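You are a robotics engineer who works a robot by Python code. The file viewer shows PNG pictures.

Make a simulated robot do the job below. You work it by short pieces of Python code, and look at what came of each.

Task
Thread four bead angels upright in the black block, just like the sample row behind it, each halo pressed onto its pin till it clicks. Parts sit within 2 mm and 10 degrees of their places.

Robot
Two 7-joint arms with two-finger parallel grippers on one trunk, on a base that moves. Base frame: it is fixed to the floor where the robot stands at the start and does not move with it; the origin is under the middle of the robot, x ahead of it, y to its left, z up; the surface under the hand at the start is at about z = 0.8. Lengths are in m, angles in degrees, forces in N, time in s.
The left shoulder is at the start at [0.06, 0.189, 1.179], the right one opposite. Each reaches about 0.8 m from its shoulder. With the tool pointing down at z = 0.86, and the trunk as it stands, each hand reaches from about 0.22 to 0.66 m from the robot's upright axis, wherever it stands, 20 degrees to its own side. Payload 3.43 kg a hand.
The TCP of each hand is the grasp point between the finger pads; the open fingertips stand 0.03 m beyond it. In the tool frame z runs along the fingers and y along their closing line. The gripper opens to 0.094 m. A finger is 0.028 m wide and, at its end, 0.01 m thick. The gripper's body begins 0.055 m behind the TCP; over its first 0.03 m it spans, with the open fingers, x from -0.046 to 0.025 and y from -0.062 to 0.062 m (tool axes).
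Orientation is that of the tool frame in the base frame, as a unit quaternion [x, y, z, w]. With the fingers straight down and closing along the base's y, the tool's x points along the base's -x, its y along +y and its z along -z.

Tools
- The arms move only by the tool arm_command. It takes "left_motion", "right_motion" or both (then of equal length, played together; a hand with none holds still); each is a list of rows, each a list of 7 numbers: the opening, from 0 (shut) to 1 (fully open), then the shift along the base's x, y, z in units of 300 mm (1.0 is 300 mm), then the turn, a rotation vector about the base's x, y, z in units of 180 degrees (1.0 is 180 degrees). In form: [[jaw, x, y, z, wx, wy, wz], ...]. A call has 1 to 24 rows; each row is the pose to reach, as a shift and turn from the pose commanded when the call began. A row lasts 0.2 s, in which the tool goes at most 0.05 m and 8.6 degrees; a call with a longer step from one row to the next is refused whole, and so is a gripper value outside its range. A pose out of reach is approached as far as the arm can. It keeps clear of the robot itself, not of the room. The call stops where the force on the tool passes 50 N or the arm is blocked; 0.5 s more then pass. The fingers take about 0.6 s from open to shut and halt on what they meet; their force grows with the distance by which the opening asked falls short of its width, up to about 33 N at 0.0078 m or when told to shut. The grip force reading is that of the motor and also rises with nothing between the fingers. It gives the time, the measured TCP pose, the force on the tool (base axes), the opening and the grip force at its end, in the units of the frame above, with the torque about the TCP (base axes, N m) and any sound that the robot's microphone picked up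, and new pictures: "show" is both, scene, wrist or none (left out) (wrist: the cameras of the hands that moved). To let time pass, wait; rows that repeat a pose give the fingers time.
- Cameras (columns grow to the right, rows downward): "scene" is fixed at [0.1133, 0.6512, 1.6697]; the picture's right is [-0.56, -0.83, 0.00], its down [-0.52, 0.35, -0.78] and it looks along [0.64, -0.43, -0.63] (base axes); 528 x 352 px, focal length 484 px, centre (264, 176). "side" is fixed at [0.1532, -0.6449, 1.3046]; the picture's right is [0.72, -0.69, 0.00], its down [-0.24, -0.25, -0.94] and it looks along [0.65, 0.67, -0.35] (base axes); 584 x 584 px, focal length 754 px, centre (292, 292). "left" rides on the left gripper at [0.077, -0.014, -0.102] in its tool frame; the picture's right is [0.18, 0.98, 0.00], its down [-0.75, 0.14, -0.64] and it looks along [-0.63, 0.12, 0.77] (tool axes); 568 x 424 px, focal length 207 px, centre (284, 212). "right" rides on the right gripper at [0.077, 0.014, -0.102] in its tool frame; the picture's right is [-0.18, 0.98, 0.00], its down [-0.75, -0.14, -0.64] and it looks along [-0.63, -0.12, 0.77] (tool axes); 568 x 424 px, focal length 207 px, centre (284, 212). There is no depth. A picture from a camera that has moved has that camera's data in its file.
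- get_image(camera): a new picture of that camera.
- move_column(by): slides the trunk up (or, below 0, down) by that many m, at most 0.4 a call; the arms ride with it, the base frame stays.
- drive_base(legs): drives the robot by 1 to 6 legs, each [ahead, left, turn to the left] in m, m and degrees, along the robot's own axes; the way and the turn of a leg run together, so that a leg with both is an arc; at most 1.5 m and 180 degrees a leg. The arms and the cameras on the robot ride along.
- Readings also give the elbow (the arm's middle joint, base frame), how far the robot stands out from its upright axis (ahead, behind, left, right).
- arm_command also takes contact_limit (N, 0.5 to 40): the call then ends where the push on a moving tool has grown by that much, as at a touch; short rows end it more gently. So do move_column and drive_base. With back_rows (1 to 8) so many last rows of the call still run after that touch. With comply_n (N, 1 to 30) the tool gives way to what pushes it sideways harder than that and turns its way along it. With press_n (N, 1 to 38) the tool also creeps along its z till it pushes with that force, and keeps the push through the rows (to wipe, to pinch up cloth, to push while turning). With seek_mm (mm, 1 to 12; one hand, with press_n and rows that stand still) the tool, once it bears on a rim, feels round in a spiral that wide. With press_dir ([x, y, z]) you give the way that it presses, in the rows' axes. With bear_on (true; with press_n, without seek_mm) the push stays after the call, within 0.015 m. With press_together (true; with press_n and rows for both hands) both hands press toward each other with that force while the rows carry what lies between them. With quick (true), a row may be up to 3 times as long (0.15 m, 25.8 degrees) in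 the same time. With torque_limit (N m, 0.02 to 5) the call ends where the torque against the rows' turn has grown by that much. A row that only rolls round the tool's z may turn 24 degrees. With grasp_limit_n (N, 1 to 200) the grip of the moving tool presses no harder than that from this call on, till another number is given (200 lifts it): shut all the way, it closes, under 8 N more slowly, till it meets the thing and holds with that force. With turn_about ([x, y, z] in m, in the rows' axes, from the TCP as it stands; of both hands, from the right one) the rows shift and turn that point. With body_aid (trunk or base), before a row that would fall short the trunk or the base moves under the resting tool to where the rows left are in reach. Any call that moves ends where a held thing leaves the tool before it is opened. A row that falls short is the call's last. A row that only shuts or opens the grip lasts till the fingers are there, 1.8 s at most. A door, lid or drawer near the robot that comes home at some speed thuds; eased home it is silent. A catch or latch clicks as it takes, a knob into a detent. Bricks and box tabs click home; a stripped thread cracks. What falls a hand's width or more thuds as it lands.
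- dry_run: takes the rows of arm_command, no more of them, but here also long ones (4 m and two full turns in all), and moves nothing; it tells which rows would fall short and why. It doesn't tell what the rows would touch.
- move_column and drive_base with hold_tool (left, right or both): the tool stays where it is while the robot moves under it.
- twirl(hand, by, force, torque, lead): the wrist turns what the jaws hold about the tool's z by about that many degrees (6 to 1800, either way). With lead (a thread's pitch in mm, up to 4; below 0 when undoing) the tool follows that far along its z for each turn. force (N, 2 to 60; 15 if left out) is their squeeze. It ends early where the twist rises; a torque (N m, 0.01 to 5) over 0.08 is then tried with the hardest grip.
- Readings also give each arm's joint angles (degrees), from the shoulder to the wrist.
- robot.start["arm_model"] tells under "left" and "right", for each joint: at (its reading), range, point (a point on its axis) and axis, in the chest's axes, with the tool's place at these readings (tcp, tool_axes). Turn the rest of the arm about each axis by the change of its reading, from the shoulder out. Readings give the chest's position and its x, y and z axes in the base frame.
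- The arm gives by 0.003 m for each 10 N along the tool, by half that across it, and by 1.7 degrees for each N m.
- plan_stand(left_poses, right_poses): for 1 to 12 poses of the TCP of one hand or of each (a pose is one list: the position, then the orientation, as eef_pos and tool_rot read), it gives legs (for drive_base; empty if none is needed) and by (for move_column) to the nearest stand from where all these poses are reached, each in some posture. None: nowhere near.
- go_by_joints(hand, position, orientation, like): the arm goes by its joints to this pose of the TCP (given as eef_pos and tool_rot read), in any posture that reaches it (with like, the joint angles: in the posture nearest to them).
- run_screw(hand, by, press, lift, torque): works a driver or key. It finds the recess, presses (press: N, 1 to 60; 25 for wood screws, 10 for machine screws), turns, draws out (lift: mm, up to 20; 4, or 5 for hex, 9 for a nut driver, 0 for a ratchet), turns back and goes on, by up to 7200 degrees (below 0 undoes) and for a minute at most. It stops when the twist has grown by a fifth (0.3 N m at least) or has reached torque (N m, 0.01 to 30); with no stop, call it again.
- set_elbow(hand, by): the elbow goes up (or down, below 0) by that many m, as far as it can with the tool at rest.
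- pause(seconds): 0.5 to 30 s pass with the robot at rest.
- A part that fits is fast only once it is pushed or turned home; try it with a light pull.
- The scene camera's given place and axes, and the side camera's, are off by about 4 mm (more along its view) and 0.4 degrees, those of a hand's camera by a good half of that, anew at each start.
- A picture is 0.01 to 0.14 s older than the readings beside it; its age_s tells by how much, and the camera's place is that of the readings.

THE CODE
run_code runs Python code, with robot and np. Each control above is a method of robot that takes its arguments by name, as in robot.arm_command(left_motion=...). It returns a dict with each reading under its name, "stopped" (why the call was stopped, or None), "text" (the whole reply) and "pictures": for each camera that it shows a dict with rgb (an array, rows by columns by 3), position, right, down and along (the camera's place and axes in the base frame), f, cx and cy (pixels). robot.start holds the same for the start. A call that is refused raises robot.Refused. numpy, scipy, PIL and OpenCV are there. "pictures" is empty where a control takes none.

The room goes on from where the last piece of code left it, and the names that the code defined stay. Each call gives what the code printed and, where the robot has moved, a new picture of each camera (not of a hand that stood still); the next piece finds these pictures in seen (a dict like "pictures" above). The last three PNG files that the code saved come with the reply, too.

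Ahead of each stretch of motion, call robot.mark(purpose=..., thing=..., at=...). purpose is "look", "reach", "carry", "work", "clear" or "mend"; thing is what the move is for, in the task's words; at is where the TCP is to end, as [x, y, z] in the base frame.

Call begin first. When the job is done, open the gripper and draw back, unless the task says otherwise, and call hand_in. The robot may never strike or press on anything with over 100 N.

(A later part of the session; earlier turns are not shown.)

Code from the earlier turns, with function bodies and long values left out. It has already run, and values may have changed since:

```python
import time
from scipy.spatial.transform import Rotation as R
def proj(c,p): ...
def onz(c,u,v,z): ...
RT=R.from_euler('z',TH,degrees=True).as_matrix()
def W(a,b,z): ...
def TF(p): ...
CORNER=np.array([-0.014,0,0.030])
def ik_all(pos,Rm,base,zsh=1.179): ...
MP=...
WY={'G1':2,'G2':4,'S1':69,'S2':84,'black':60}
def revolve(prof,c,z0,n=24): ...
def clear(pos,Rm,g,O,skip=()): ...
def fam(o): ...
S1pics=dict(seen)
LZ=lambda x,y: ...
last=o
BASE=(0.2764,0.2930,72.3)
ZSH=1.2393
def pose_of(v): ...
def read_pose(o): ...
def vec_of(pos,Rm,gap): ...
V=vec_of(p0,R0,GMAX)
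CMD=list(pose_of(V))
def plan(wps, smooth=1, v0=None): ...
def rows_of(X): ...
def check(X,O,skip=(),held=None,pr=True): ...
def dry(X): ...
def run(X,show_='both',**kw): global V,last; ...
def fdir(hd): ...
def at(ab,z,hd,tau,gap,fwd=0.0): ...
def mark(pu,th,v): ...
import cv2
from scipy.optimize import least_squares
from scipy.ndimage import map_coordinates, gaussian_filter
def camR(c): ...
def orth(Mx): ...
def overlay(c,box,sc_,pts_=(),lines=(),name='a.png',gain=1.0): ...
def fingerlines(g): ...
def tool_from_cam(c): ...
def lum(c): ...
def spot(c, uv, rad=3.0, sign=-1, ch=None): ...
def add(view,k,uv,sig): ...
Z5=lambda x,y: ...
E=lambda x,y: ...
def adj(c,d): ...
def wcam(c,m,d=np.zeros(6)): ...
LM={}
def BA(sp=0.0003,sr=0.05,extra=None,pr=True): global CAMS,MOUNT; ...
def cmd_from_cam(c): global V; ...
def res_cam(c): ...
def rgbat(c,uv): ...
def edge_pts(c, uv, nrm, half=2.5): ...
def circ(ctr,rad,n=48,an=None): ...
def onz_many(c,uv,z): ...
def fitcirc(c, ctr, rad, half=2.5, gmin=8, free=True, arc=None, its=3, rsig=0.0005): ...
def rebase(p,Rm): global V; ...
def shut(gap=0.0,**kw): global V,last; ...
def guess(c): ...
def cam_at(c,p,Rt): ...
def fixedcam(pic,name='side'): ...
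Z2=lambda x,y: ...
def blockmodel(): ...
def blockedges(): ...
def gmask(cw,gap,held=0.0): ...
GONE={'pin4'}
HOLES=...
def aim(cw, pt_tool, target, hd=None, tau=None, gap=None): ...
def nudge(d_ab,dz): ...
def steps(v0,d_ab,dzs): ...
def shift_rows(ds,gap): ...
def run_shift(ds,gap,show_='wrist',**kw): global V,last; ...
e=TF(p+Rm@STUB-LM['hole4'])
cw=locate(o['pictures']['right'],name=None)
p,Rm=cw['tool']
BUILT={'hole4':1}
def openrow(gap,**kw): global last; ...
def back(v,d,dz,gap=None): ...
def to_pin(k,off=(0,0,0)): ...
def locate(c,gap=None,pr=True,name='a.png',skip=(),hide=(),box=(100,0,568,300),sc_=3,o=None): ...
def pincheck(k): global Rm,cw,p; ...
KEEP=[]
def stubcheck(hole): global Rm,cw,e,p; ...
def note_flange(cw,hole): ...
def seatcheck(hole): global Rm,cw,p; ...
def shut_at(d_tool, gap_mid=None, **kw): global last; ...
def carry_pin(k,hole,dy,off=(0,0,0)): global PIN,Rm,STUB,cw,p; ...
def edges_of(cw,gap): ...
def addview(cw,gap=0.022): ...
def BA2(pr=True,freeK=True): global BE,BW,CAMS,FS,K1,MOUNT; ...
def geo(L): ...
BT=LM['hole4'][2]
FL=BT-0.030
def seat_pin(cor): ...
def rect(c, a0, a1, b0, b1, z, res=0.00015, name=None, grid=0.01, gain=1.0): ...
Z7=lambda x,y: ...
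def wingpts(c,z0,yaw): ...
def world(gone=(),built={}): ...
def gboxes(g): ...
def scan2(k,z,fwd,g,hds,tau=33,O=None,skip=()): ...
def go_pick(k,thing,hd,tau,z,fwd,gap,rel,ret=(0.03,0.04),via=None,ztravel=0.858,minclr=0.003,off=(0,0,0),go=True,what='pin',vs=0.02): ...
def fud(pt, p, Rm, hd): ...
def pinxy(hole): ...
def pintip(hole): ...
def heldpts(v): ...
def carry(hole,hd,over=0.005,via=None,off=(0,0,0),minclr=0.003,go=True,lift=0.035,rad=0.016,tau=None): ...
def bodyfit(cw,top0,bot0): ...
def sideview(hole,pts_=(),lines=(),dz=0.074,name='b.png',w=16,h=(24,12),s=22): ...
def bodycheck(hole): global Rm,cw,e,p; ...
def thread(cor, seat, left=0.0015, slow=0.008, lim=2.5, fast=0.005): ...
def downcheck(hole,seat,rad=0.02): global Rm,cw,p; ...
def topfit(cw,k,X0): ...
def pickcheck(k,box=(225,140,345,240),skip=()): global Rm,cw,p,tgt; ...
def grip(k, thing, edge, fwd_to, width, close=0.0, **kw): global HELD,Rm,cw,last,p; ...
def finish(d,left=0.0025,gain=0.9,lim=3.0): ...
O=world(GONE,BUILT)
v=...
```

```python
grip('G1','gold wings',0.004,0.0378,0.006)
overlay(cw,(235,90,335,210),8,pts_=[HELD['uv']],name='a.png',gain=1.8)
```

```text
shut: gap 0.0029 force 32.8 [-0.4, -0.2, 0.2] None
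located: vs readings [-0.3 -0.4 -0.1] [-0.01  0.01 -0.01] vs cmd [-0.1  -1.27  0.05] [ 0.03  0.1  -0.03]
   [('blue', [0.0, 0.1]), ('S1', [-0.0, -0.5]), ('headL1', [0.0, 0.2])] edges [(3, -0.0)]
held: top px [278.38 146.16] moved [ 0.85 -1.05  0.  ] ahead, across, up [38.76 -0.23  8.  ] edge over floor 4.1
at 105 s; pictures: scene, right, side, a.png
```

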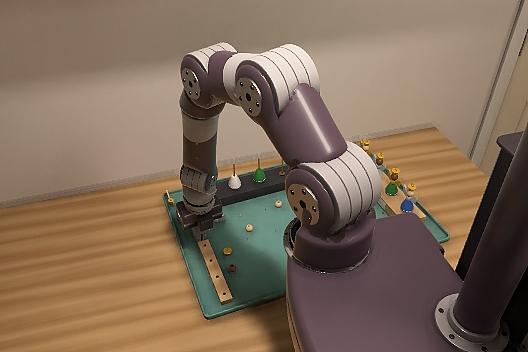

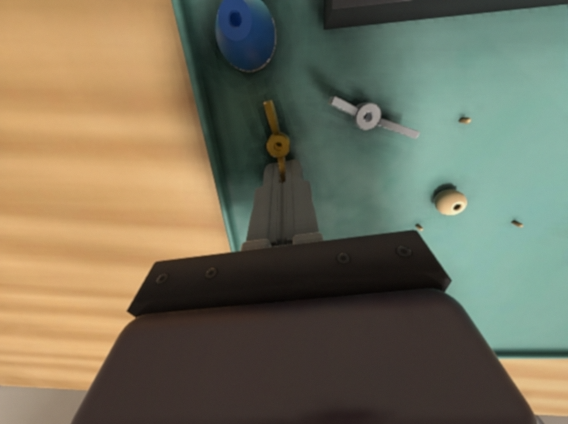

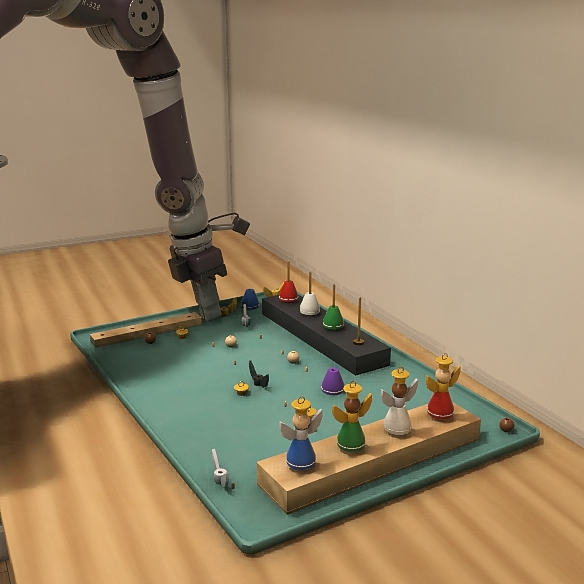

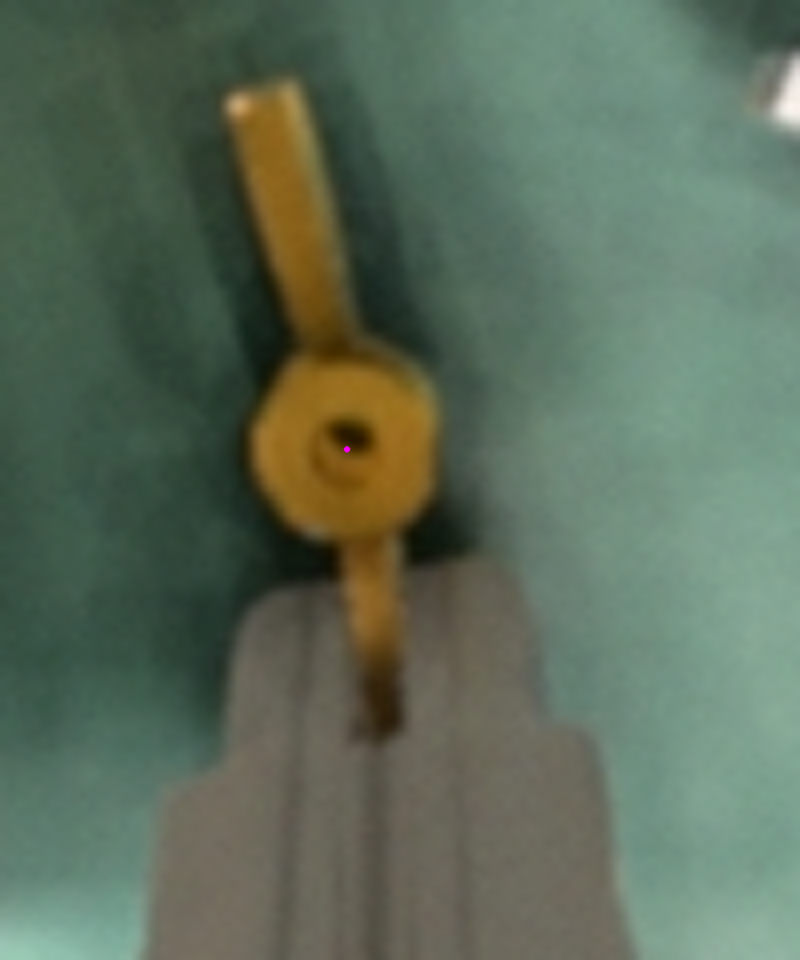

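```python
carry('hole1',-89.4,via=[np.array([0.81,0.505,0.91,-35,12,0.0])],rad=0.028,go=False)
o=carry('hole1',-89.4,via=[np.array([0.81,0.505,0.91,-35,12,0.0])],rad=0.028)
```

```text
rows 20 clearance 8.0 mm rack row 0.0
held part clearance 5.0 Ahole1
dry: every row is in reach
rows 20 clearance 8.0 mm rack row 0.0
held part clearance 5.0 Ahole1
t 109.0 V [  0.904    0.4858   0.9156 -89.4     12.179    0.    ] res [ 1.08  0.69 -0.56 -0.09  0.17 -0.  ] F [-0.4, 1.0, 0.3] gap 0.0029 32.8 J [70.4, 77.1, -16.3, 75.7, -16.1, 47.5, -64.8] chest z 1.2388
at 109 s; pictures: scene, right, side
```

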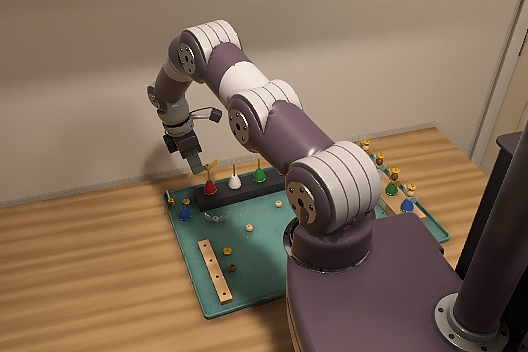

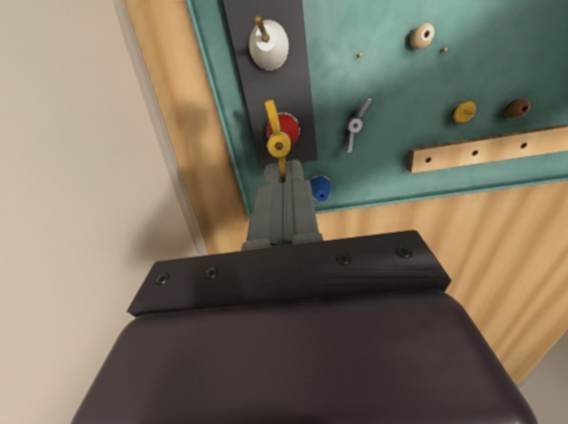

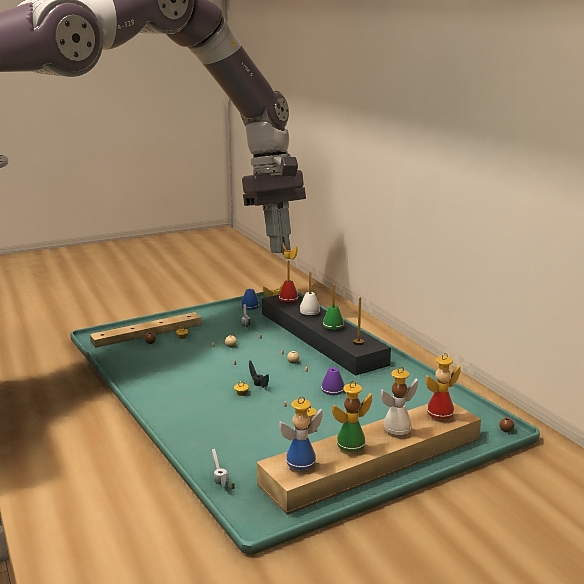

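```python
def partcheck(hole,rad=0.012,box=None):
    global cw,p,Rm,e
    cw=locate(seen['right'],name='c.png',box=(150,0,568,260),hide=[HELD['bot']+circ([0,0,0.005],rad,12)@CMD[1]]);p,Rm=cw['tool']
    top0=p+Rm@HELD['top'];uv=topfit(cw,HELD['k'],top0);top=onz(cw,*uv,top0[2]);bot=p+Rm@HELD['bot']+(top-top0);tip=pintip(hole);e=TF(bot-tip)
    print('top px',np.round(uv,2),'at grip',np.round(HELD['uv'],2),'bottom - tip',np.round(e*1000,2))
    u,v=uv.astype(int);overlay(cw,box or (u-35,v-35,u+35,v+35),11,pts_=[uv,proj(cw,bot),proj(cw,tip)],lines=[proj(cw,circ(top,0.0025))],name='a.png',gain=1.3)
    sideview(hole,[tip],[circ(bot,0.006),circ(top,0.006)],h=(22,12))
partcheck('hole1')
```

```text
located: vs readings [-0.5 -0.3 -0.5] [-0.02 -0.03  0.02] vs cmd [ 0.37  1.34 -1.39] [-0.02  0.11  0.09]
   [('S1', [-0.2, -0.2]), ('headL1', [0.0, -0.1]), ('headD1', [-0.4, 0.2]), ('halo1', [0.3, -0.3])] edges [(28, -0.04), (32, -0.02), (3, 0.06)]
top px [278.97 145.  ] at grip [278.38 146.16] bottom - tip [-0.09  0.68  3.62]
at 109 s; pictures: c.png, a.png, b.png
```

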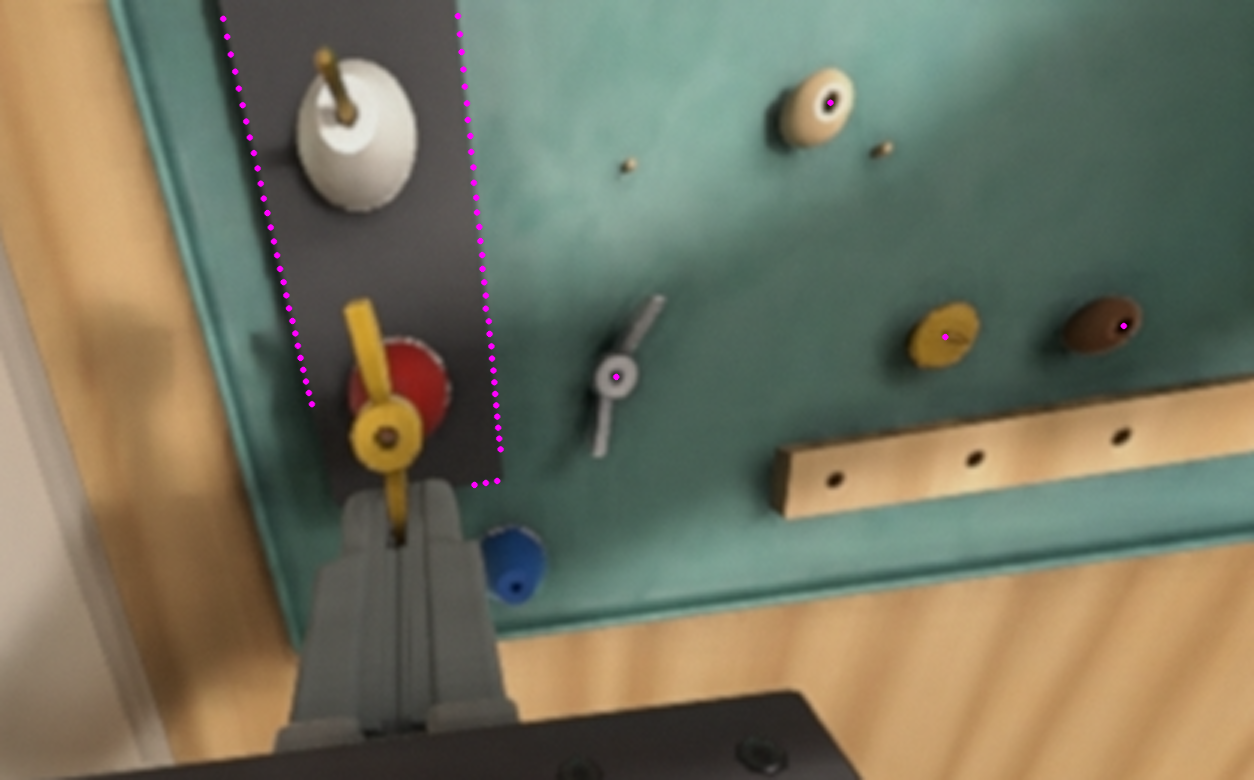

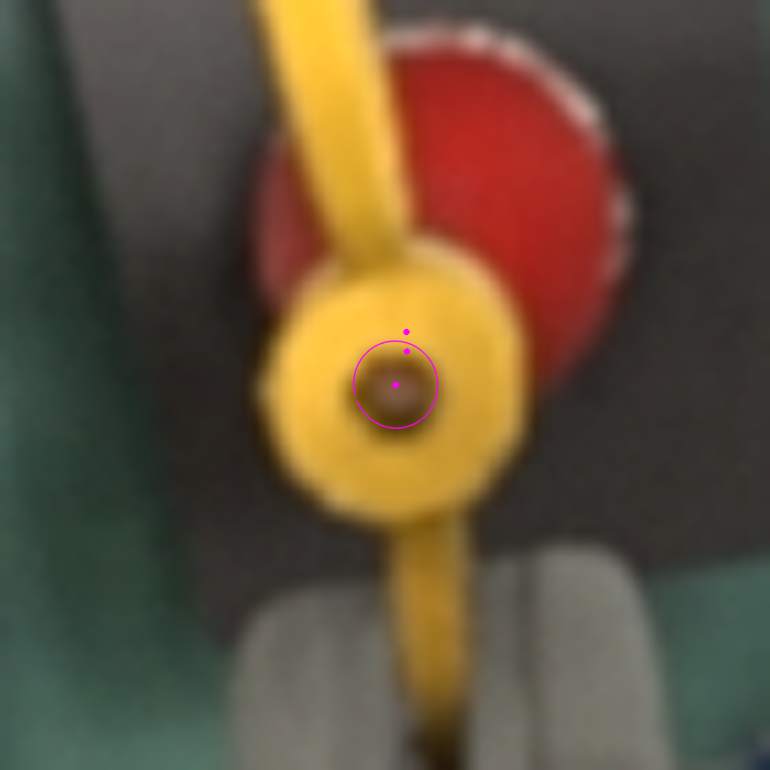

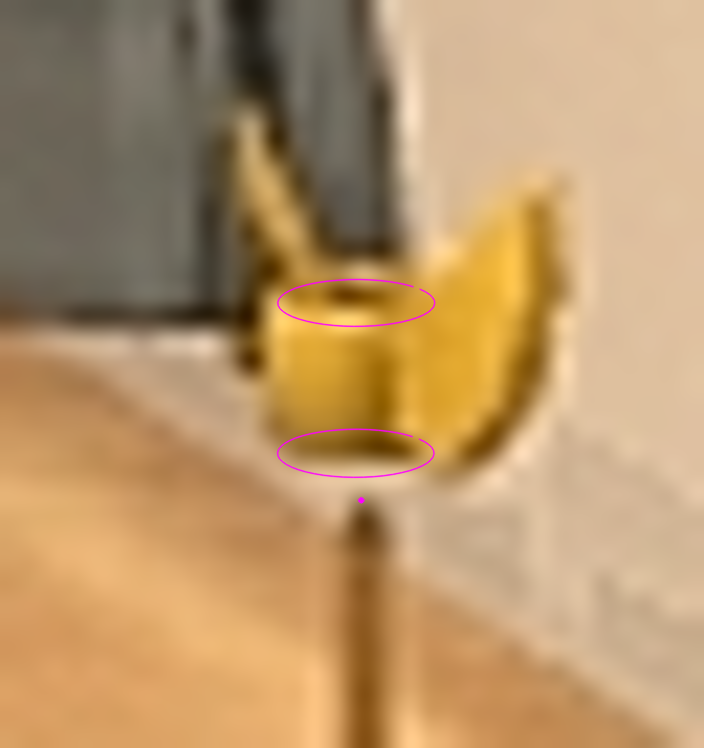

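```python
KEEP.append(cw)
o=thread((0.0003,-0.0012),0.0356,left=0.0015,lim=2.5,fast=0.0045);d=downcheck('hole1',0.0356,0.012)
```

```text
14 rows, down 40.5
t 112.2 V [  0.9046   0.4859   0.8737 -89.3078  12.1991   0.    ] F [-1.0, -0.2, -0.6] M [0.0, 0.05, -0.03] gap 0.0029 32.9 J [70.7, 82.3, -14.8, 71.4, -16.7, 45.3, -64.2]
located: vs readings [-0.9  0.2 -0.6] [0.03 0.04 0.  ] vs cmd [-0.27 -2.35 -0.48] [0.08 0.11 0.01]
   [('blue', [-0.3, 0.1]), ('S1', [-0.3, -0.2]), ('headL1', [-0.1, 0.1]), ('halo1', [0.3, 0.0])] edges [(27, -0.0), (29, -0.01)]
bottom - seat [ 0.45 -2.21  0.96]
at 112 s; pictures: scene, right, side
```

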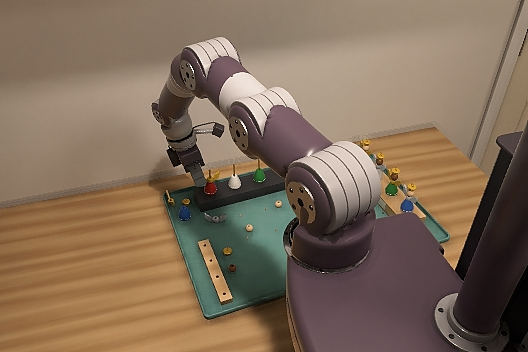

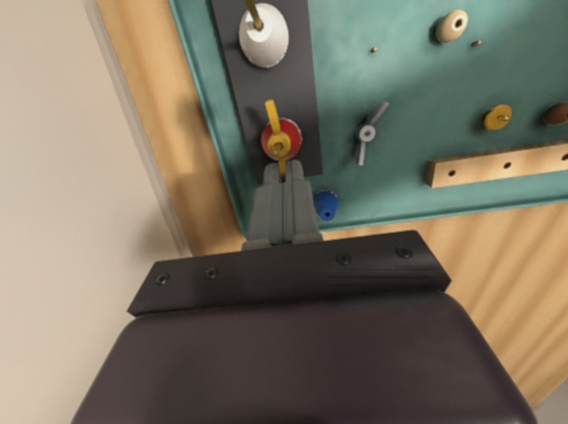

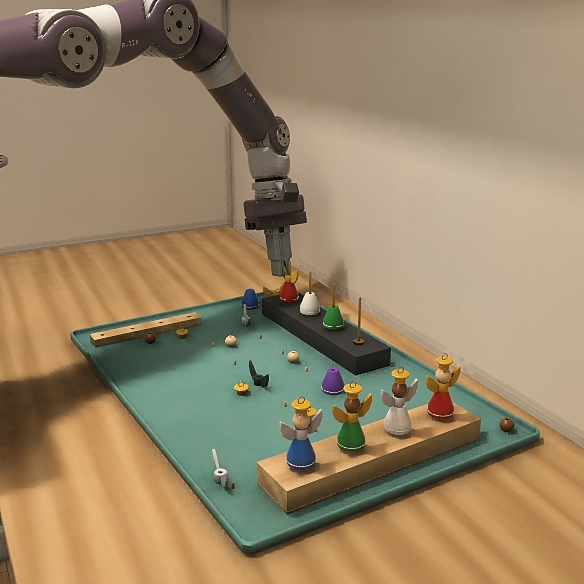

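```python
BUILT['hole1']=3
O=world(GONE,BUILT);scan2('blue',FL+0.003,0.001,0.041,[-56,-52,-48],O=O)
go_pick('blue','blue body',-52,33,FL+0.033,0.001,0.041,0.015,ret=(0.028,0.004),what='gold wings',ztravel=0.868,go=False)
o=go_pick('blue','blue body',-52,33,FL+0.033,0.001,0.041,0.015,ret=(0.028,0.004),what='gold wings',ztravel=0.868)
```

```text
blue gap 0.041
   -56: ik 11/12 d=0.523 clr 7.6 halo4 [ 55.  70.  38.  38. -51.  44. -53.]
   -52: ik 13/13 d=0.516 clr 7.0 G2 [ 55.  66.  44.  35. -53.  42. -55.]
   -48: ik 13/13 d=0.509 clr 6.2 G2 [ 55.  65.  45.  38. -57.  39. -55.]
rows 12 clearance 4.6 mm Ahole1 row 0.0
dry: every row is in reach
rows 12 clearance 4.6 mm Ahole1 row 0.0
open: gap 0.0147 [0.4, 0.8, 0.5] None []
t 115.6 V [ 8.714e-01  5.278e-01  8.355e-01 -5.200e+01  3.300e+01  4.100e-02] res [ 0.54  0.73  3.89 -0.24  0.08  0.04] F [0.6, 0.1, 0.0] gap 0.0409 0.1 J [55.1, 80.7, -7.1, 82.1, -62.9, 37.4, -42.4] chest z 1.2388
at 116 s; pictures: scene, right, side
```

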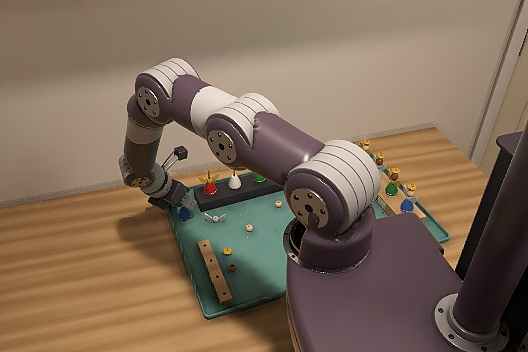

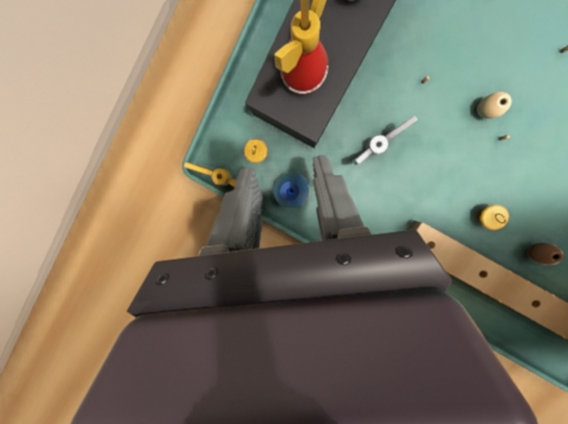

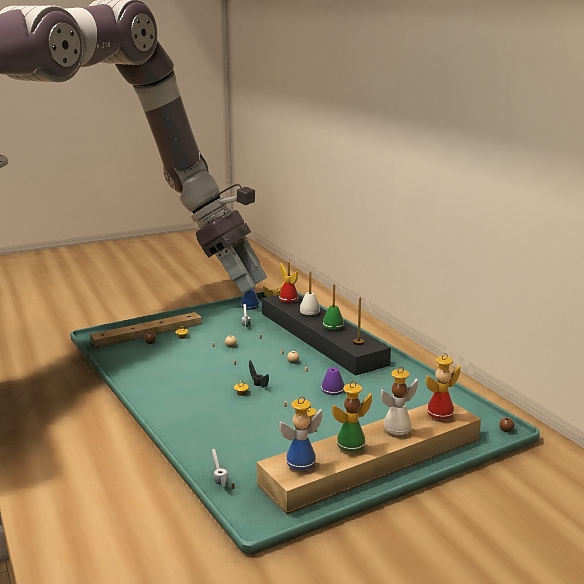

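```python
pickcheck('blue');rect(cw,0.86,0.95,0.40,0.49,BT+0.06,res=0.00012,name='b.png');sideview('hole1',dz=0.04,name='c.png',w=20,h=(28,28),s=16)
```

```text
located: vs readings [ 0.3  0.7 -1.7] [ 0.01  0.44 -0.03] vs cmd [0.3  1.84 1.98] [-0.22  0.48  0.05]
   [('G2', [0.2, 0.6]), ('S1', [0.6, 0.2]), ('headL1', [0.7, 0.7]), ('headD1', [-0.2, 0.3]), ('halo1', [0.0, 0.5]), ('halo4', [0.9, 0.5])] edges [(6, -0.17), (25, -0.42), (15, -0.15)]
blue seen - map [0.92 0.04 0.  ] ahead, across, up [ 2.8   0.9  -3.23] edge over floor 35.0
at 116 s; pictures: a.png, b.png, c.png
```

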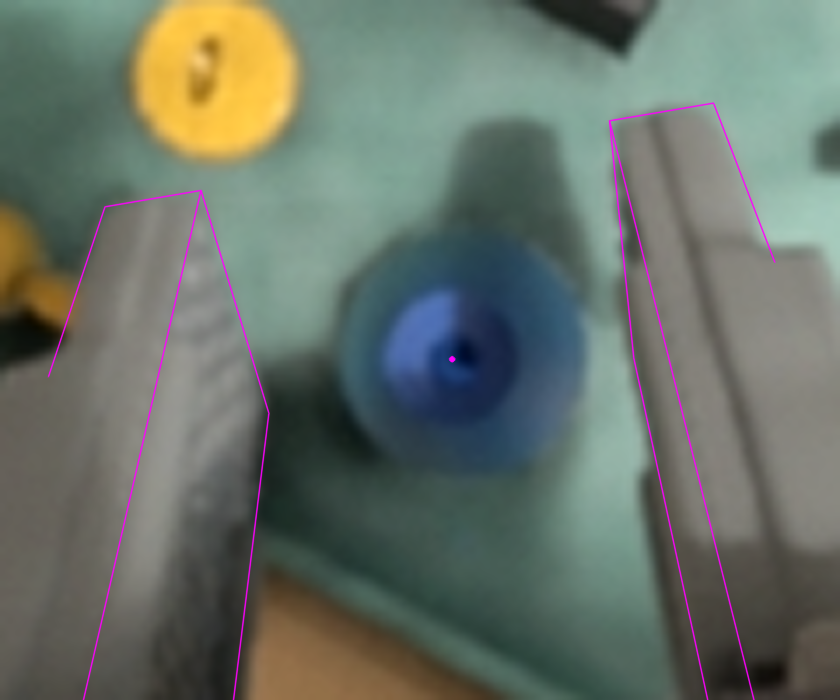

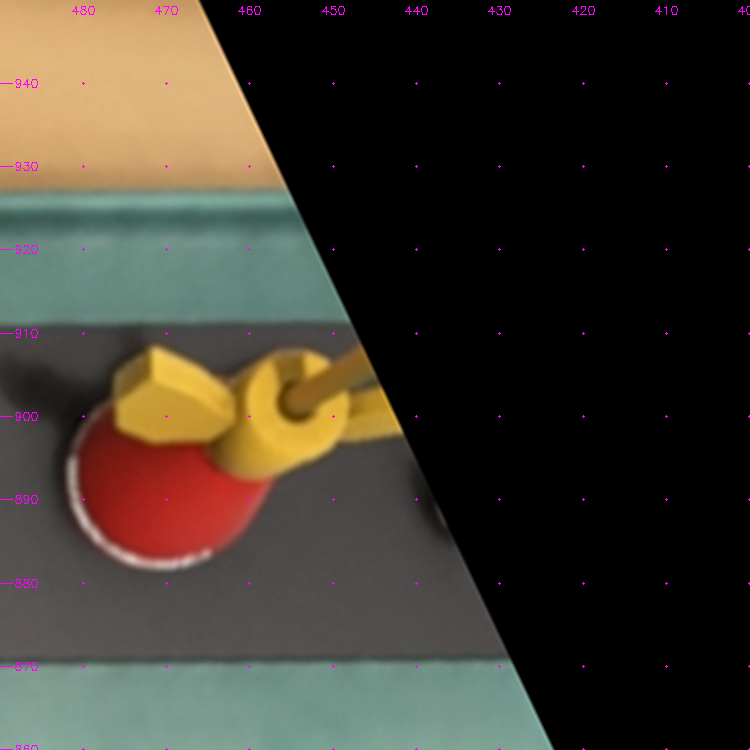

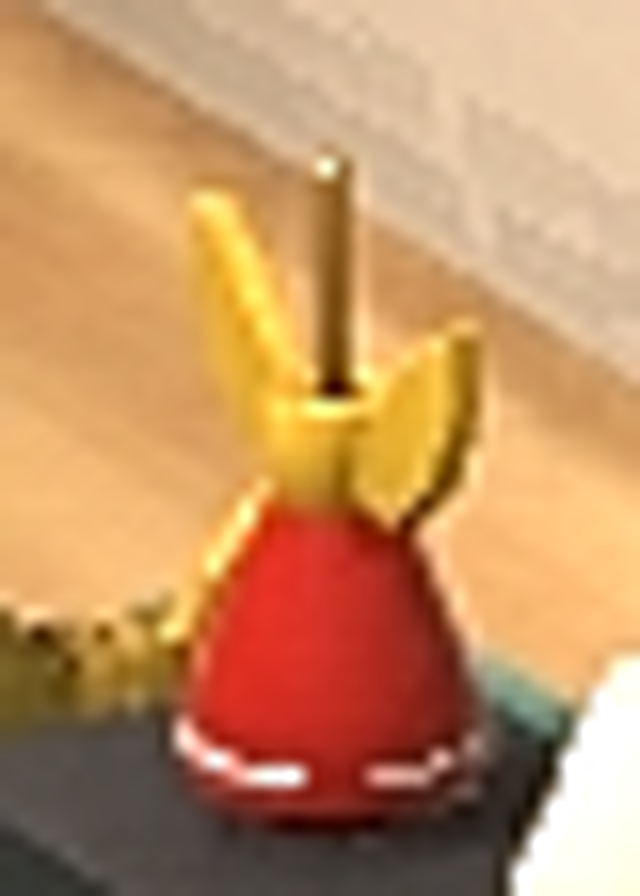

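```python
s_=seen['side'];s0=S1pics['side']
def shiftof(a,b,box):
    A_=lum(a)[box[1]:box[3],box[0]:box[2]];B_=lum(b)
    xx,yy=np.meshgrid(np.arange(box[0],box[2]),np.arange(box[1],box[3]))
    f=lambda q:(q[2]*map_coordinates(B_,[yy+q[1],xx+q[0]],order=3)+q[3]-A_).ravel()
    return np.round(least_squares(f,[0.01,0.01,1,0],loss='soft_l1',f_scale=4).x[:2],2)
print('block near right',shiftof(s0,s_,(346,360,368,378)),'far right',shiftof(s0,s_,(378,342,396,368)),'left',shiftof(s0,s_,(258,308,276,324)),'sample',shiftof(s0,s_,(250,455,300,515)),'purple',shiftof(s0,s_,(318,364,342,396)))
cw=locate(seen['right'],name='a.png',box=(150,0,568,300),skip=('blue',))
print(cw['age_s'],seen['right']['position'],last['pictures']['right']['position'],last['right_eef_pos'])
```

```text
block near right [-0.01  0.  ] far right [0. 0.] left [ 0.   -0.01] sample [0.01 0.01] purple [0. 0.]
located: vs readings [ 0.3  0.7 -1.7] [ 0.01  0.44 -0.03] vs cmd [0.3  1.84 1.98] [-0.22  0.48  0.05]
   [('G2', [0.2, 0.6]), ('S1', [0.6, 0.2]), ('headL1', [0.7, 0.7]), ('headD1', [-0.2, 0.3]), ('halo1', [0.0, 0.5]), ('halo4', [0.9, 0.5])] edges [(6, -0.17), (25, -0.42), (15, -0.15)]
0.1 [0.9558 0.3152 0.9993] [0.9558 0.3152 0.9993] [0.9648, 0.3281, 0.8722]
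at 116 s; pictures: a.png
```

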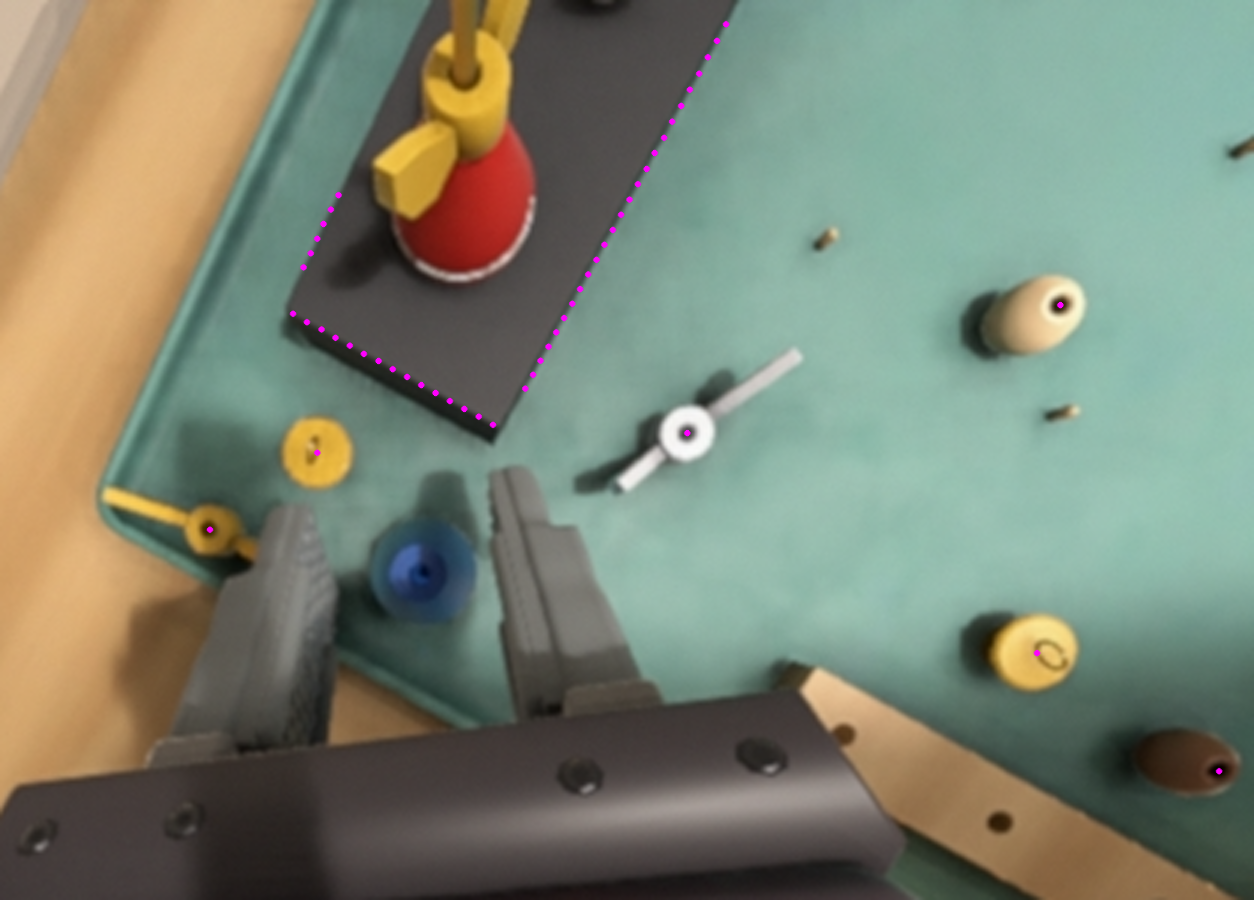

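```python
def refit():
    for cw_ in KEEP:
        cw_['S']=[x for x in cw_['S'] if not (x[0].endswith('fl') and np.hypot(*(proj(cw_,x[1])-x[2]))>0.5)]
        addview(cw_,0.04)
    KEEP.clear();t0=time.time();L=BA2(freeK=False);print(time.time()-t0)
    for k in MP:
        if k in L: MP[k]=TF(L[k])[:2]
old={k:v.copy() for k,v in LM.items()};cw['S'].append(('blue',LM['blue'],topfit(cw,'blue',LM['blue'])));KEEP.append(cw)
KEEP[:]=[x for i,x in enumerate(KEEP) if i in (0,1,2,3,4,6,7,8) or i>=len(KEEP)-1]
refit()
for k in old:
    d=TF(LM[k]-old[k])*1000
    if np.abs(d).max()>0.3 and not k.startswith('pin'): print(k,np.round(d,2),np.round(TF(LM[k])*1000,1))
```

```text
cost 165.86569367306674 BW,BE 0.03200289615189732 0.03817477946987271 f,k1 [-1.11068102e-10 -2.60336250e-09] mount [ 0.64 -1.75 -0.18] [-0.161  0.003 -0.25 ]
w0 rms 0.19 [('pin4top', [0.1, -0.6])]
scene rms 0.17 []
side rms 0.30 [('bcNL', [-0.8, -0.1]), ('halo1', [-0.0, 0.6]), ('headL1', [0.1, 0.9]), ('pin4fl', [0.1, -1.1])]
w1 rms 0.19 []
w2 rms 0.07 []
w3 rms 0.09 []
w4 rms 0.05 []
w5 rms 0.10 []
w6 rms 0.07 []
w7 rms 0.15 []
w8 rms 0.10 []
w9 rms 0.11 []
w10 rms 0.07 []
w11 rms 0.06 []
w12 rms 0.08 []
w13 rms 0.09 []
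w14 rms 0.11 []
w15 rms 0.16 []
w16 rms 0.33 [('headL1', [0.5, 0.4])]
27.68966841697693
G1 [-0.07  0.67  0.63] [812.4 514.9 815.2]
G2 [0.19 0.96 0.62] [934.5 548.7 815.3]
S1 [0.04 0.64 0.55] [827.4 458.5 815. ]
bcFL [0.06 0.8  0.64] [935.3 484.6 833.2]
bcNL [0.02 0.71 0.62] [872.3 484.8 832.8]
bcNLlow [0.1  0.73 0.53] [872.4 484.  804.9]
bcNR [0.06 0.46 0.66] [875.2 205.6 833.3]
blue [0.29 0.82 0.38] [872.3 527.9 834.6]
green [0.11 0.38 0.65] [716.  198.3 835.2]
halo1 [0.01 0.41 0.39] [713.1 463.8 813.7]
halo4 [0.81 0.89 0.09] [916.9 512.8 813.5]
headD1 [-0.12  0.33  0.53] [660.7 469.2 820.1]
headL1 [0.2  0.46 0.39] [765.5 391.1 820. ]
hole1 [0.08 0.71 0.64] [904.8 447.5 833.2]
hole2 [0.07 0.63 0.62] [905.5 379.7 833.1]
hole3 [0.07 0.56 0.6 ] [906.1 311.8 833.1]
hole4 [0.07 0.47 0.55] [906.7 244.  833.1]
purple [0.11 0.56 0.8 ] [821.6 185.  835.2]
rackFL [-0.03  0.58  0.52] [762.9 522.1 816.6]
rackFR [-0.05  0.55  0.55] [761.9 496.3 817.8]
red [0.01 0.55 0.64] [814.9 374.5 835. ]
white [0.02 0.55 0.65] [722.9 390.4 835.1]
bcFR [0.11 0.48 0.66] [938.3 206.1 833. ]
halo2 [-0.07  0.47  0.48] [707.2 242.  813.9]
halo3 [0.12 0.4  0.53] [751.2 135.9 813.9]
hole4fl [0.06 0.46 0.66] [906.6 243.5 836.9]
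headL2 [-0.05  0.48  0.42] [819.7 290.3 820. ]
black [0.06 0.72 0.74] [741.2 254.5 815.3]
hole3fl [0.07 0.55 0.68] [905.8 311.8 836.8]
hole2fl [0.   0.65 0.68] [905.6 379.5 836.8]
at 116 s; pictures: none, as the robot has not moved
```

```python
BT=LM['hole4'][2];FL=BT-0.030;LM['hole1fl']=LM['hole1']+W(0.0001,0.0,0.0036)
pickcheck('blue')
print([np.round(((lambda c_:(onz(c_,*uv_,c_['tool'][0][2]+0.0)))(cw)),3) for uv_ in []])
for nm,uv_,z_ in (('pin',(278.3,196.5),-0.0206),('pin',(279.45,194.9),-0.0186),('body',(284.7,194.5),0.0076)):
    c_=cam_at(seen['right'],np.zeros(3),np.eye(3));print(nm,np.round(onz(c_,*uv_,z_)*1000,2))
```

```text
located: vs readings [ 0.3  1.1 -1.5] [ 0.02  0.35 -0.01] vs cmd [0.38 2.29 2.24] [-0.19  0.39  0.06]
   [('G2', [0.2, 0.6]), ('S1', [0.5, 0.2]), ('headL1', [0.4, 0.5]), ('headD1', [-0.0, 0.2]), ('halo1', [-0.1, 0.3]), ('halo4', [0.3, 0.2])] edges [(6, -0.14), (25, -0.36), (16, -0.14)]
blue seen - map [0.54 0.03 0.  ] ahead, across, up [ 2.41  0.81 -3.12] edge over floor 34.7
[]
pin [ 20.93  -0.65 -20.6 ]
pin [ 20.39  -0.22 -18.6 ]
body [ 2.13 -0.73  7.6 ]
at 116 s; pictures: a.png
```

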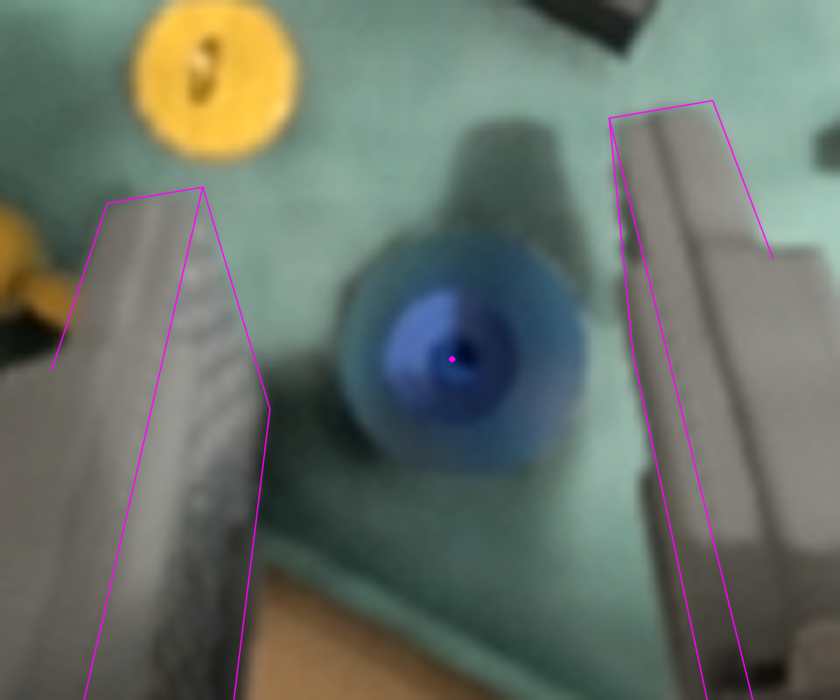

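```python
import re
YC=-0.0005
SRC_LOC=None
_ls=least_squares
PRI=[0.002,0.25]
def locate(c,gap=None,pr=True,name='a.png',skip=(),hide=(),box=(100,0,568,300),sc_=3,o=None):
    o=last if o is None else o
    gap=o['right_finger_gap'] if gap is None else gap
    pc,Rc=tool_from_cam(c);pr_,Rr_=read_pose(o)
    p0=(pc+pr_)/2+W(-0.0006,0.0010,0);R0=R.from_matrix([Rc,Rr_]).mean().as_matrix();x=np.zeros(6)
    cam=lambda x:cam_at(c,p0+x[:3],R.from_rotvec(x[3:]).as_matrix()@R0)
    c0=cam(x);mk=gmask(c0,gap)
    for hh in hide: cv2.fillPoly(mk,[cv2.convexHull(proj(c0,hh@R0.T+p0).round().astype(np.int32))],1)
    vis=lambda uv:(uv[:,0]>5)&(uv[:,0]<563)&(uv[:,1]>5)&(uv[:,1]<419)&(mk[np.clip(uv[:,1].astype(int),0,423),np.clip(uv[:,0].astype(int),0,567)]==0)
    I=gaussian_filter(lum(c),1.2)-gaussian_filter(lum(c),4)
    mk2=np.zeros_like(mk)
    for k,lv in BUILT.items():
        if lv>1:
            cc=TF(LM[k])[:2];parts=[revolve([(0.018,0),(0.018,0.012),(0.009,0.04)],cc,BT)]
            if lv>2: parts.append(wingpts(cc,BT+0.036,90.6))
            if lv>3: parts.append(revolve([(0.011,0.05),(0.012,0.085)],cc,BT))
            for X in parts:
                X=X@RT.T
                if ((X-c0['position'])@c0['along']>0.01).all(): cv2.fillPoly(mk2,[cv2.convexHull(proj(c0,X).round().astype(np.int32))],1)
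    mk|=cv2.dilate(mk2,np.ones((5,5),np.uint8))
    for it,half in enumerate((4.0,2.0,1.5)):
        cw=cam(x);S=[];Ed=[]
        for k in HOLES:
            if k in GONE or k not in LM or k in skip or k in BUILT: continue
            uv=proj(cw,LM[k]);d=(LM[k]-cw['position'])@cw['along']
            if d<0.03 or not vis(uv[None])[0]: continue
            h=int(half+1);u0,v0=int(uv[0]),int(uv[1]);win=I[max(v0-h,0):v0+h+1,max(u0-h,0):u0+h+1];j=np.unravel_index(win.argmin(),win.shape)
            if win.min()>-4: continue
            q=spot(c,(max(u0-h,0)+j[1]+.5,max(v0-h,0)+j[0]+.5),max(2.5,0.0042*206/d))
            if it==0 or np.hypot(*(q-uv))<2: S.append((k,LM[k],q))
        for k in ['halo1','halo2','halo3','halo4','hole1fl','hole2fl','hole3fl','hole4fl']:
            k0=k.replace('fl','')
            if k0 in GONE or k0 in skip or k not in LM or BUILT.get(k0,1)!=1: continue
            rad=0.0102 if k[:2]=='ha' else 0.0079
            if (LM[k]-cw['position'])@cw['along']>0.03 and vis(proj(cw,circ(LM[k],rad,8))).all():
                try:
                    F=fitcirc(cw,LM[k],rad,half=half+0.5,rsig=0.0002)
                    if F['n']>28:S.append((k,LM[k],F['uv']))
                except Exception: pass
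        for a_,b_ in blockedges():
            n_=int(np.linalg.norm(b_-a_)/0.004);X=a_+np.linspace(0.04,0.96,n_)[:,None]*(b_-a_);X=X[(X-cw['position'])@cw['along']>0.03]
            if len(X)<2: continue
            uv=proj(cw,X);ok=vis(uv)
            if ok.sum()<3: continue
            t=uv[-1]-uv[0];t/=np.linalg.norm(t);nr=np.array([t[1],-t[0]]);e,g,k2=edge_pts(c,uv[ok],np.tile(nr,(ok.sum(),1)),half);k2&=g>6
            if k2.sum()>2: Ed.append((X[ok][k2],e[k2],nr))
        def f(x):
            cw=cam(x);r_=[x[:3]/PRI[0],x[3:]/np.radians(PRI[1])]
            for k,X,uv in S:r_.append((proj(cw,X)-uv)/0.25)
            for X,e,nr in Ed:r_.append((proj(cw,X)-e)@nr/(0.2*np.sqrt(max(1,len(X)/3))))
            return np.concatenate(r_)
        so=least_squares(f,x,x_scale=0.001,loss='soft_l1',f_scale=1.0);x=so.x
    cw=cam(x);cw['S']=S;cw['raw']=c
    if pr:
        p,Rt=cw['tool'];print('located: vs readings',np.round(TF(x[:3])*1000,1),np.round(np.degrees(RT.T@x[3:]),2),'vs cmd',np.round(TF(p+Rt@CORNER-CMD[0]-CMD[1]@CORNER)*1000,2),np.round(np.degrees(RT.T@R.from_matrix(Rt@CMD[1].T).as_rotvec()),2))
        print('  ',[(k,np.round(proj(cw,X)-uv,1).tolist()) for k,X,uv in S],'edges',[(len(X),round(float(np.median((proj(cw,X)-e)@nr)),2)) for X,e,nr in Ed])
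    if name: overlay(cw,box,sc_,pts_=[uv for k,X,uv in S]+[e_ for X,e,nr in Ed for e_ in e],name=name)
    return cw
pickcheck('blue')
```

```text
located: vs readings [ 1.2  0.1 -1.8] [-0.09  0.5  -0.08] vs cmd [0.6  2.24 1.87] [-0.22  0.54  0.  ]
   [('G2', [0.0, 0.8]), ('S1', [0.7, 0.2]), ('headL1', [0.5, 0.4]), ('headD1', [-0.1, -0.0]), ('halo1', [-0.1, 0.2]), ('halo4', [0.3, 0.3])] edges [(17, -0.04), (25, -0.23), (16, -0.14)]
blue seen - map [ 0.73 -0.03  0.  ] ahead, across, up [ 2.41  1.03 -2.75] edge over floor 34.3
at 116 s; pictures: a.png
```

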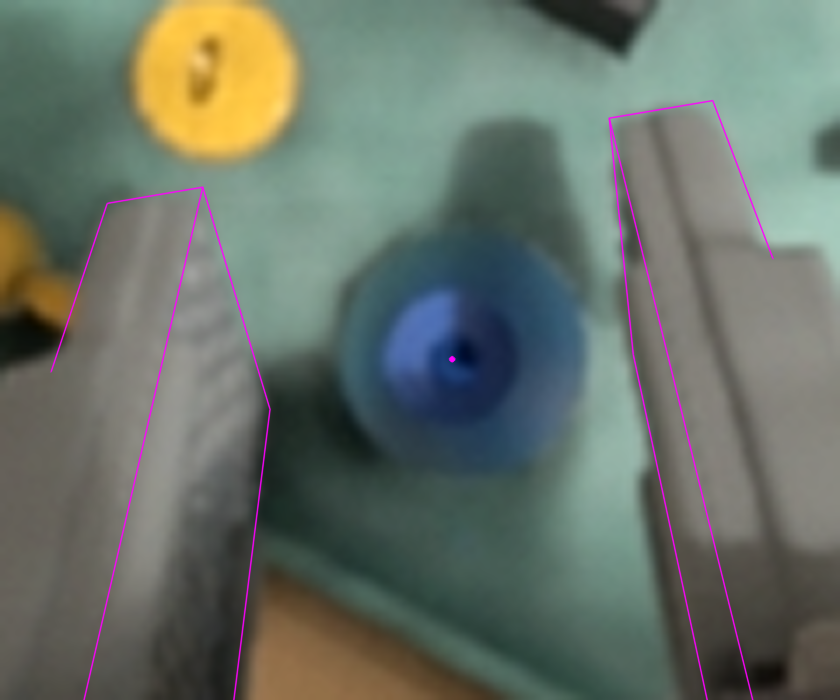

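```python
grip('blue','blue body',0.0025,0.001,0.033)
via=[np.array([0.835,0.50,0.895,-50,33,0.0]),np.array([0.835,0.33,0.925,-45,33,0.0])]
carry('hole4',-42,via=via,go=False)
```

```text
shut: gap 0.0297 force 33.0 [-0.7, 0.8, 0.7] None
located: vs readings [ 1.4 -0.4 -1.9] [ 0.01  0.75 -0.1 ] vs cmd [-0.8   0.74 -0.93] [ 0.01  0.39 -0.07]
   [('G2', [0.0, 1.2]), ('S1', [1.2, 0.4]), ('headL1', [0.2, 1.1]), ('halo1', [-0.1, 0.0]), ('halo4', [0.5, 0.3])] edges [(8, -0.05), (18, -0.22), (15, -0.12)]
held: top px [285.21 193.06] moved [ 0.11 -0.4   0.  ] ahead, across, up [ 2.46  0.47 30.01] edge over floor 1.6
rows 15 clearance 6.6 mm Ahole4 row 15.7
held part clearance 5.0 Ahole4
dry: every row is in reach
at 118 s; pictures: scene, right, side
```

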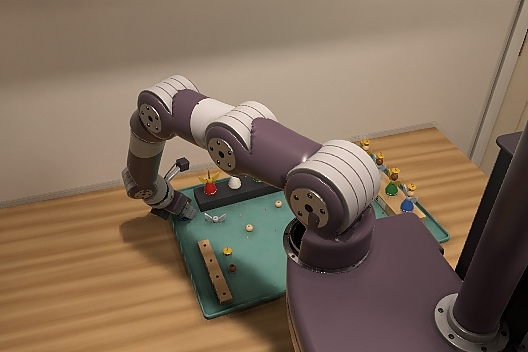

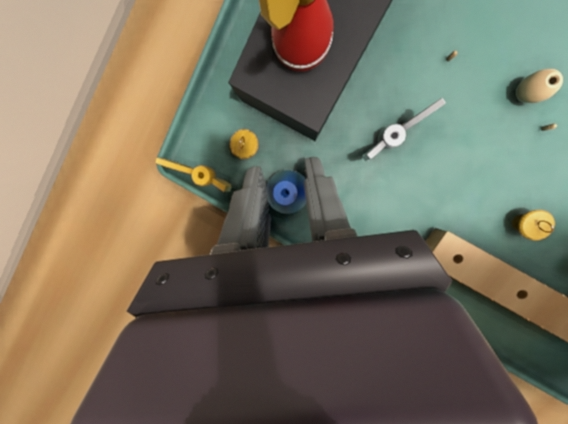

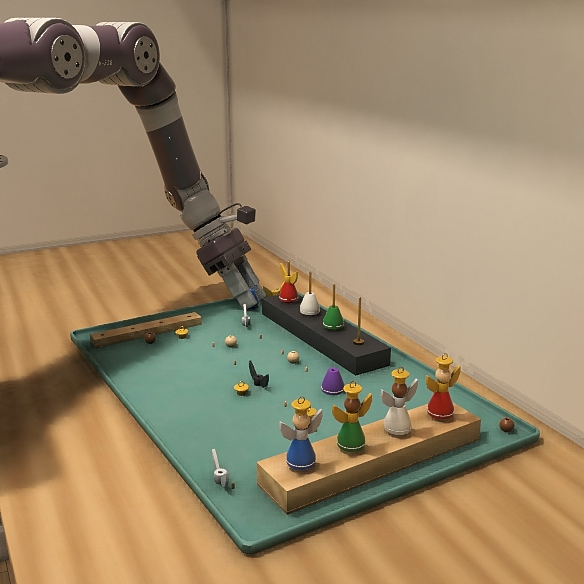

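```python
_be=blockedges
VIEWPOS=None
def blockedges():
    E_=_be()
    if VIEWPOS is None: return E_
    mid=(LM['hole1']+LM['hole4'])/2;out=[]
    for a_,b_ in E_:
        t=(b_-a_)/np.linalg.norm(b_-a_);nn=np.array([t[1],-t[0],0]);nn*=np.sign(nn@(a_-mid))
        if nn@(VIEWPOS-a_)<0.002: out.append((a_,b_))
    return out
_loc2=locate
def locate(c,alledges=False,**kw):
    global VIEWPOS
    VIEWPOS=None if alledges else c['position']
    try: return _loc2(c,**kw)
    finally: VIEWPOS=None
def reheld():
    global cw,p,Rm
    k=HELD['k'];cw=locate(seen['right'],name=None,hide=[(circ(tgt,0.018,12)-CMD[0])@CMD[1]]);p,Rm=cw['tool'];rebase(p,Rm)
    top=onz(cw,*HELD['uv'],LM[k][2]);HELD.update(top=(top-p)@Rm,bot=(np.array([*top[:2],FL])-p)@Rm,pic=cw)
    print(np.round(fud(top,p,Rm,V[3])*1000,2),'edge over floor %.1f'%((p+Rm@CORNER)[2]*1000-FL*1000))
reheld()
o=carry('hole4',-42,via=via)
```

```text
located: vs readings [ 0.2 -0.3 -0.7] [0.15 0.06 0.03] vs cmd [-0.84  0.22  1.19] [ 0.14 -0.69  0.13]
   [('G2', [0.3, 0.2]), ('S1', [-0.1, -0.1]), ('headL1', [-0.1, 0.2]), ('halo1', [0.1, 0.0]), ('halo4', [0.3, -0.2])] edges [(8, 0.07)]
[ 2.27  0.35 28.82] edge over floor 2.8
rows 15 clearance 7.8 mm Ahole4 row 15.7
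held part clearance 5.0 Ahole4
t 120.9 V [  0.9047   0.2448   0.9148 -42.      32.9052   0.    ] res [ 1.13 -2.72  1.19  0.31 -0.05 -0.22] F [0.2, 0.2, -0.7] gap 0.0297 32.7 J [94.4, 60.7, 1.5, 96.6, -112.9, 18.4, -37.4] chest z 1.2391
at 121 s; pictures: scene, right, side
```

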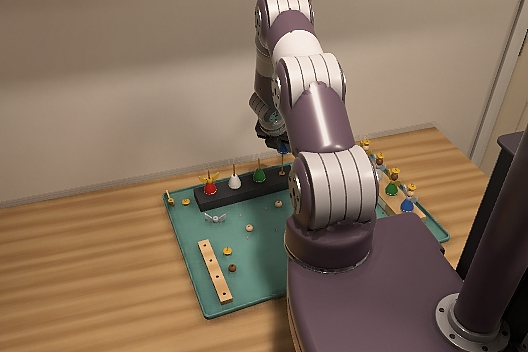

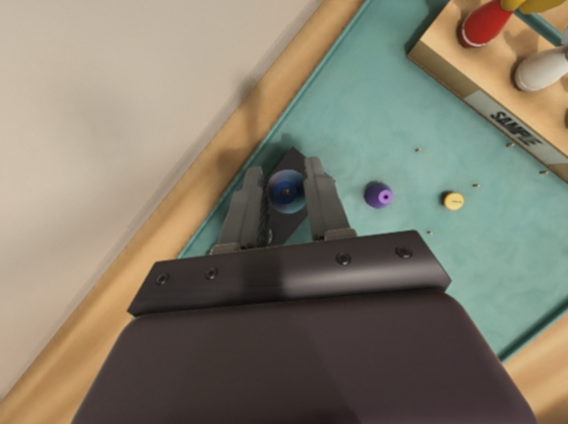

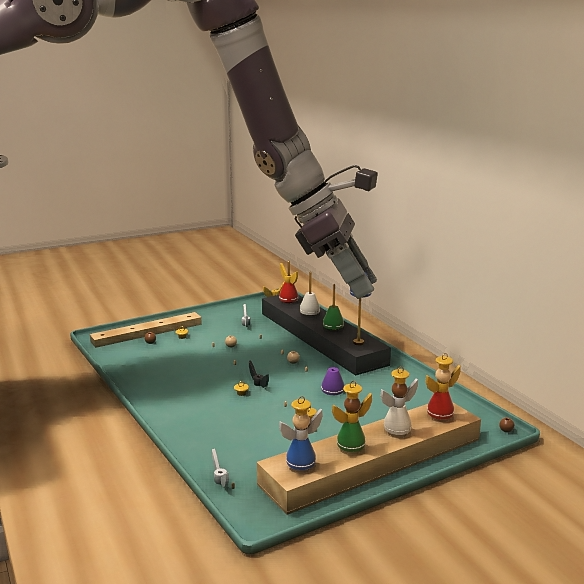

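```python
bodycheck('hole4')
```

```text
located: vs readings [-0.2 -0.2  0.5] [ 0.06 -0.12 -0.01] vs cmd [-0.11 -0.6   0.57] [ 0.47 -0.16 -0.29]
   [('purple', [-0.2, 0.1]), ('halo3', [-0.0, 0.0])] edges [(7, 0.08), (4, 0.08), (7, 0.05)]
top moved in hand [ 0.14 -0.07  0.  ] r 7.48 n 46 base - top [  0.32   0.66 -26.57] r 16.84 n 36
top - tip [-0.14 -1.01 37.14] bottom - tip [ 0.24 -0.23  5.65] by grip [-0.11 -0.59  5.57]
at 121 s; pictures: a.png, b.png
```

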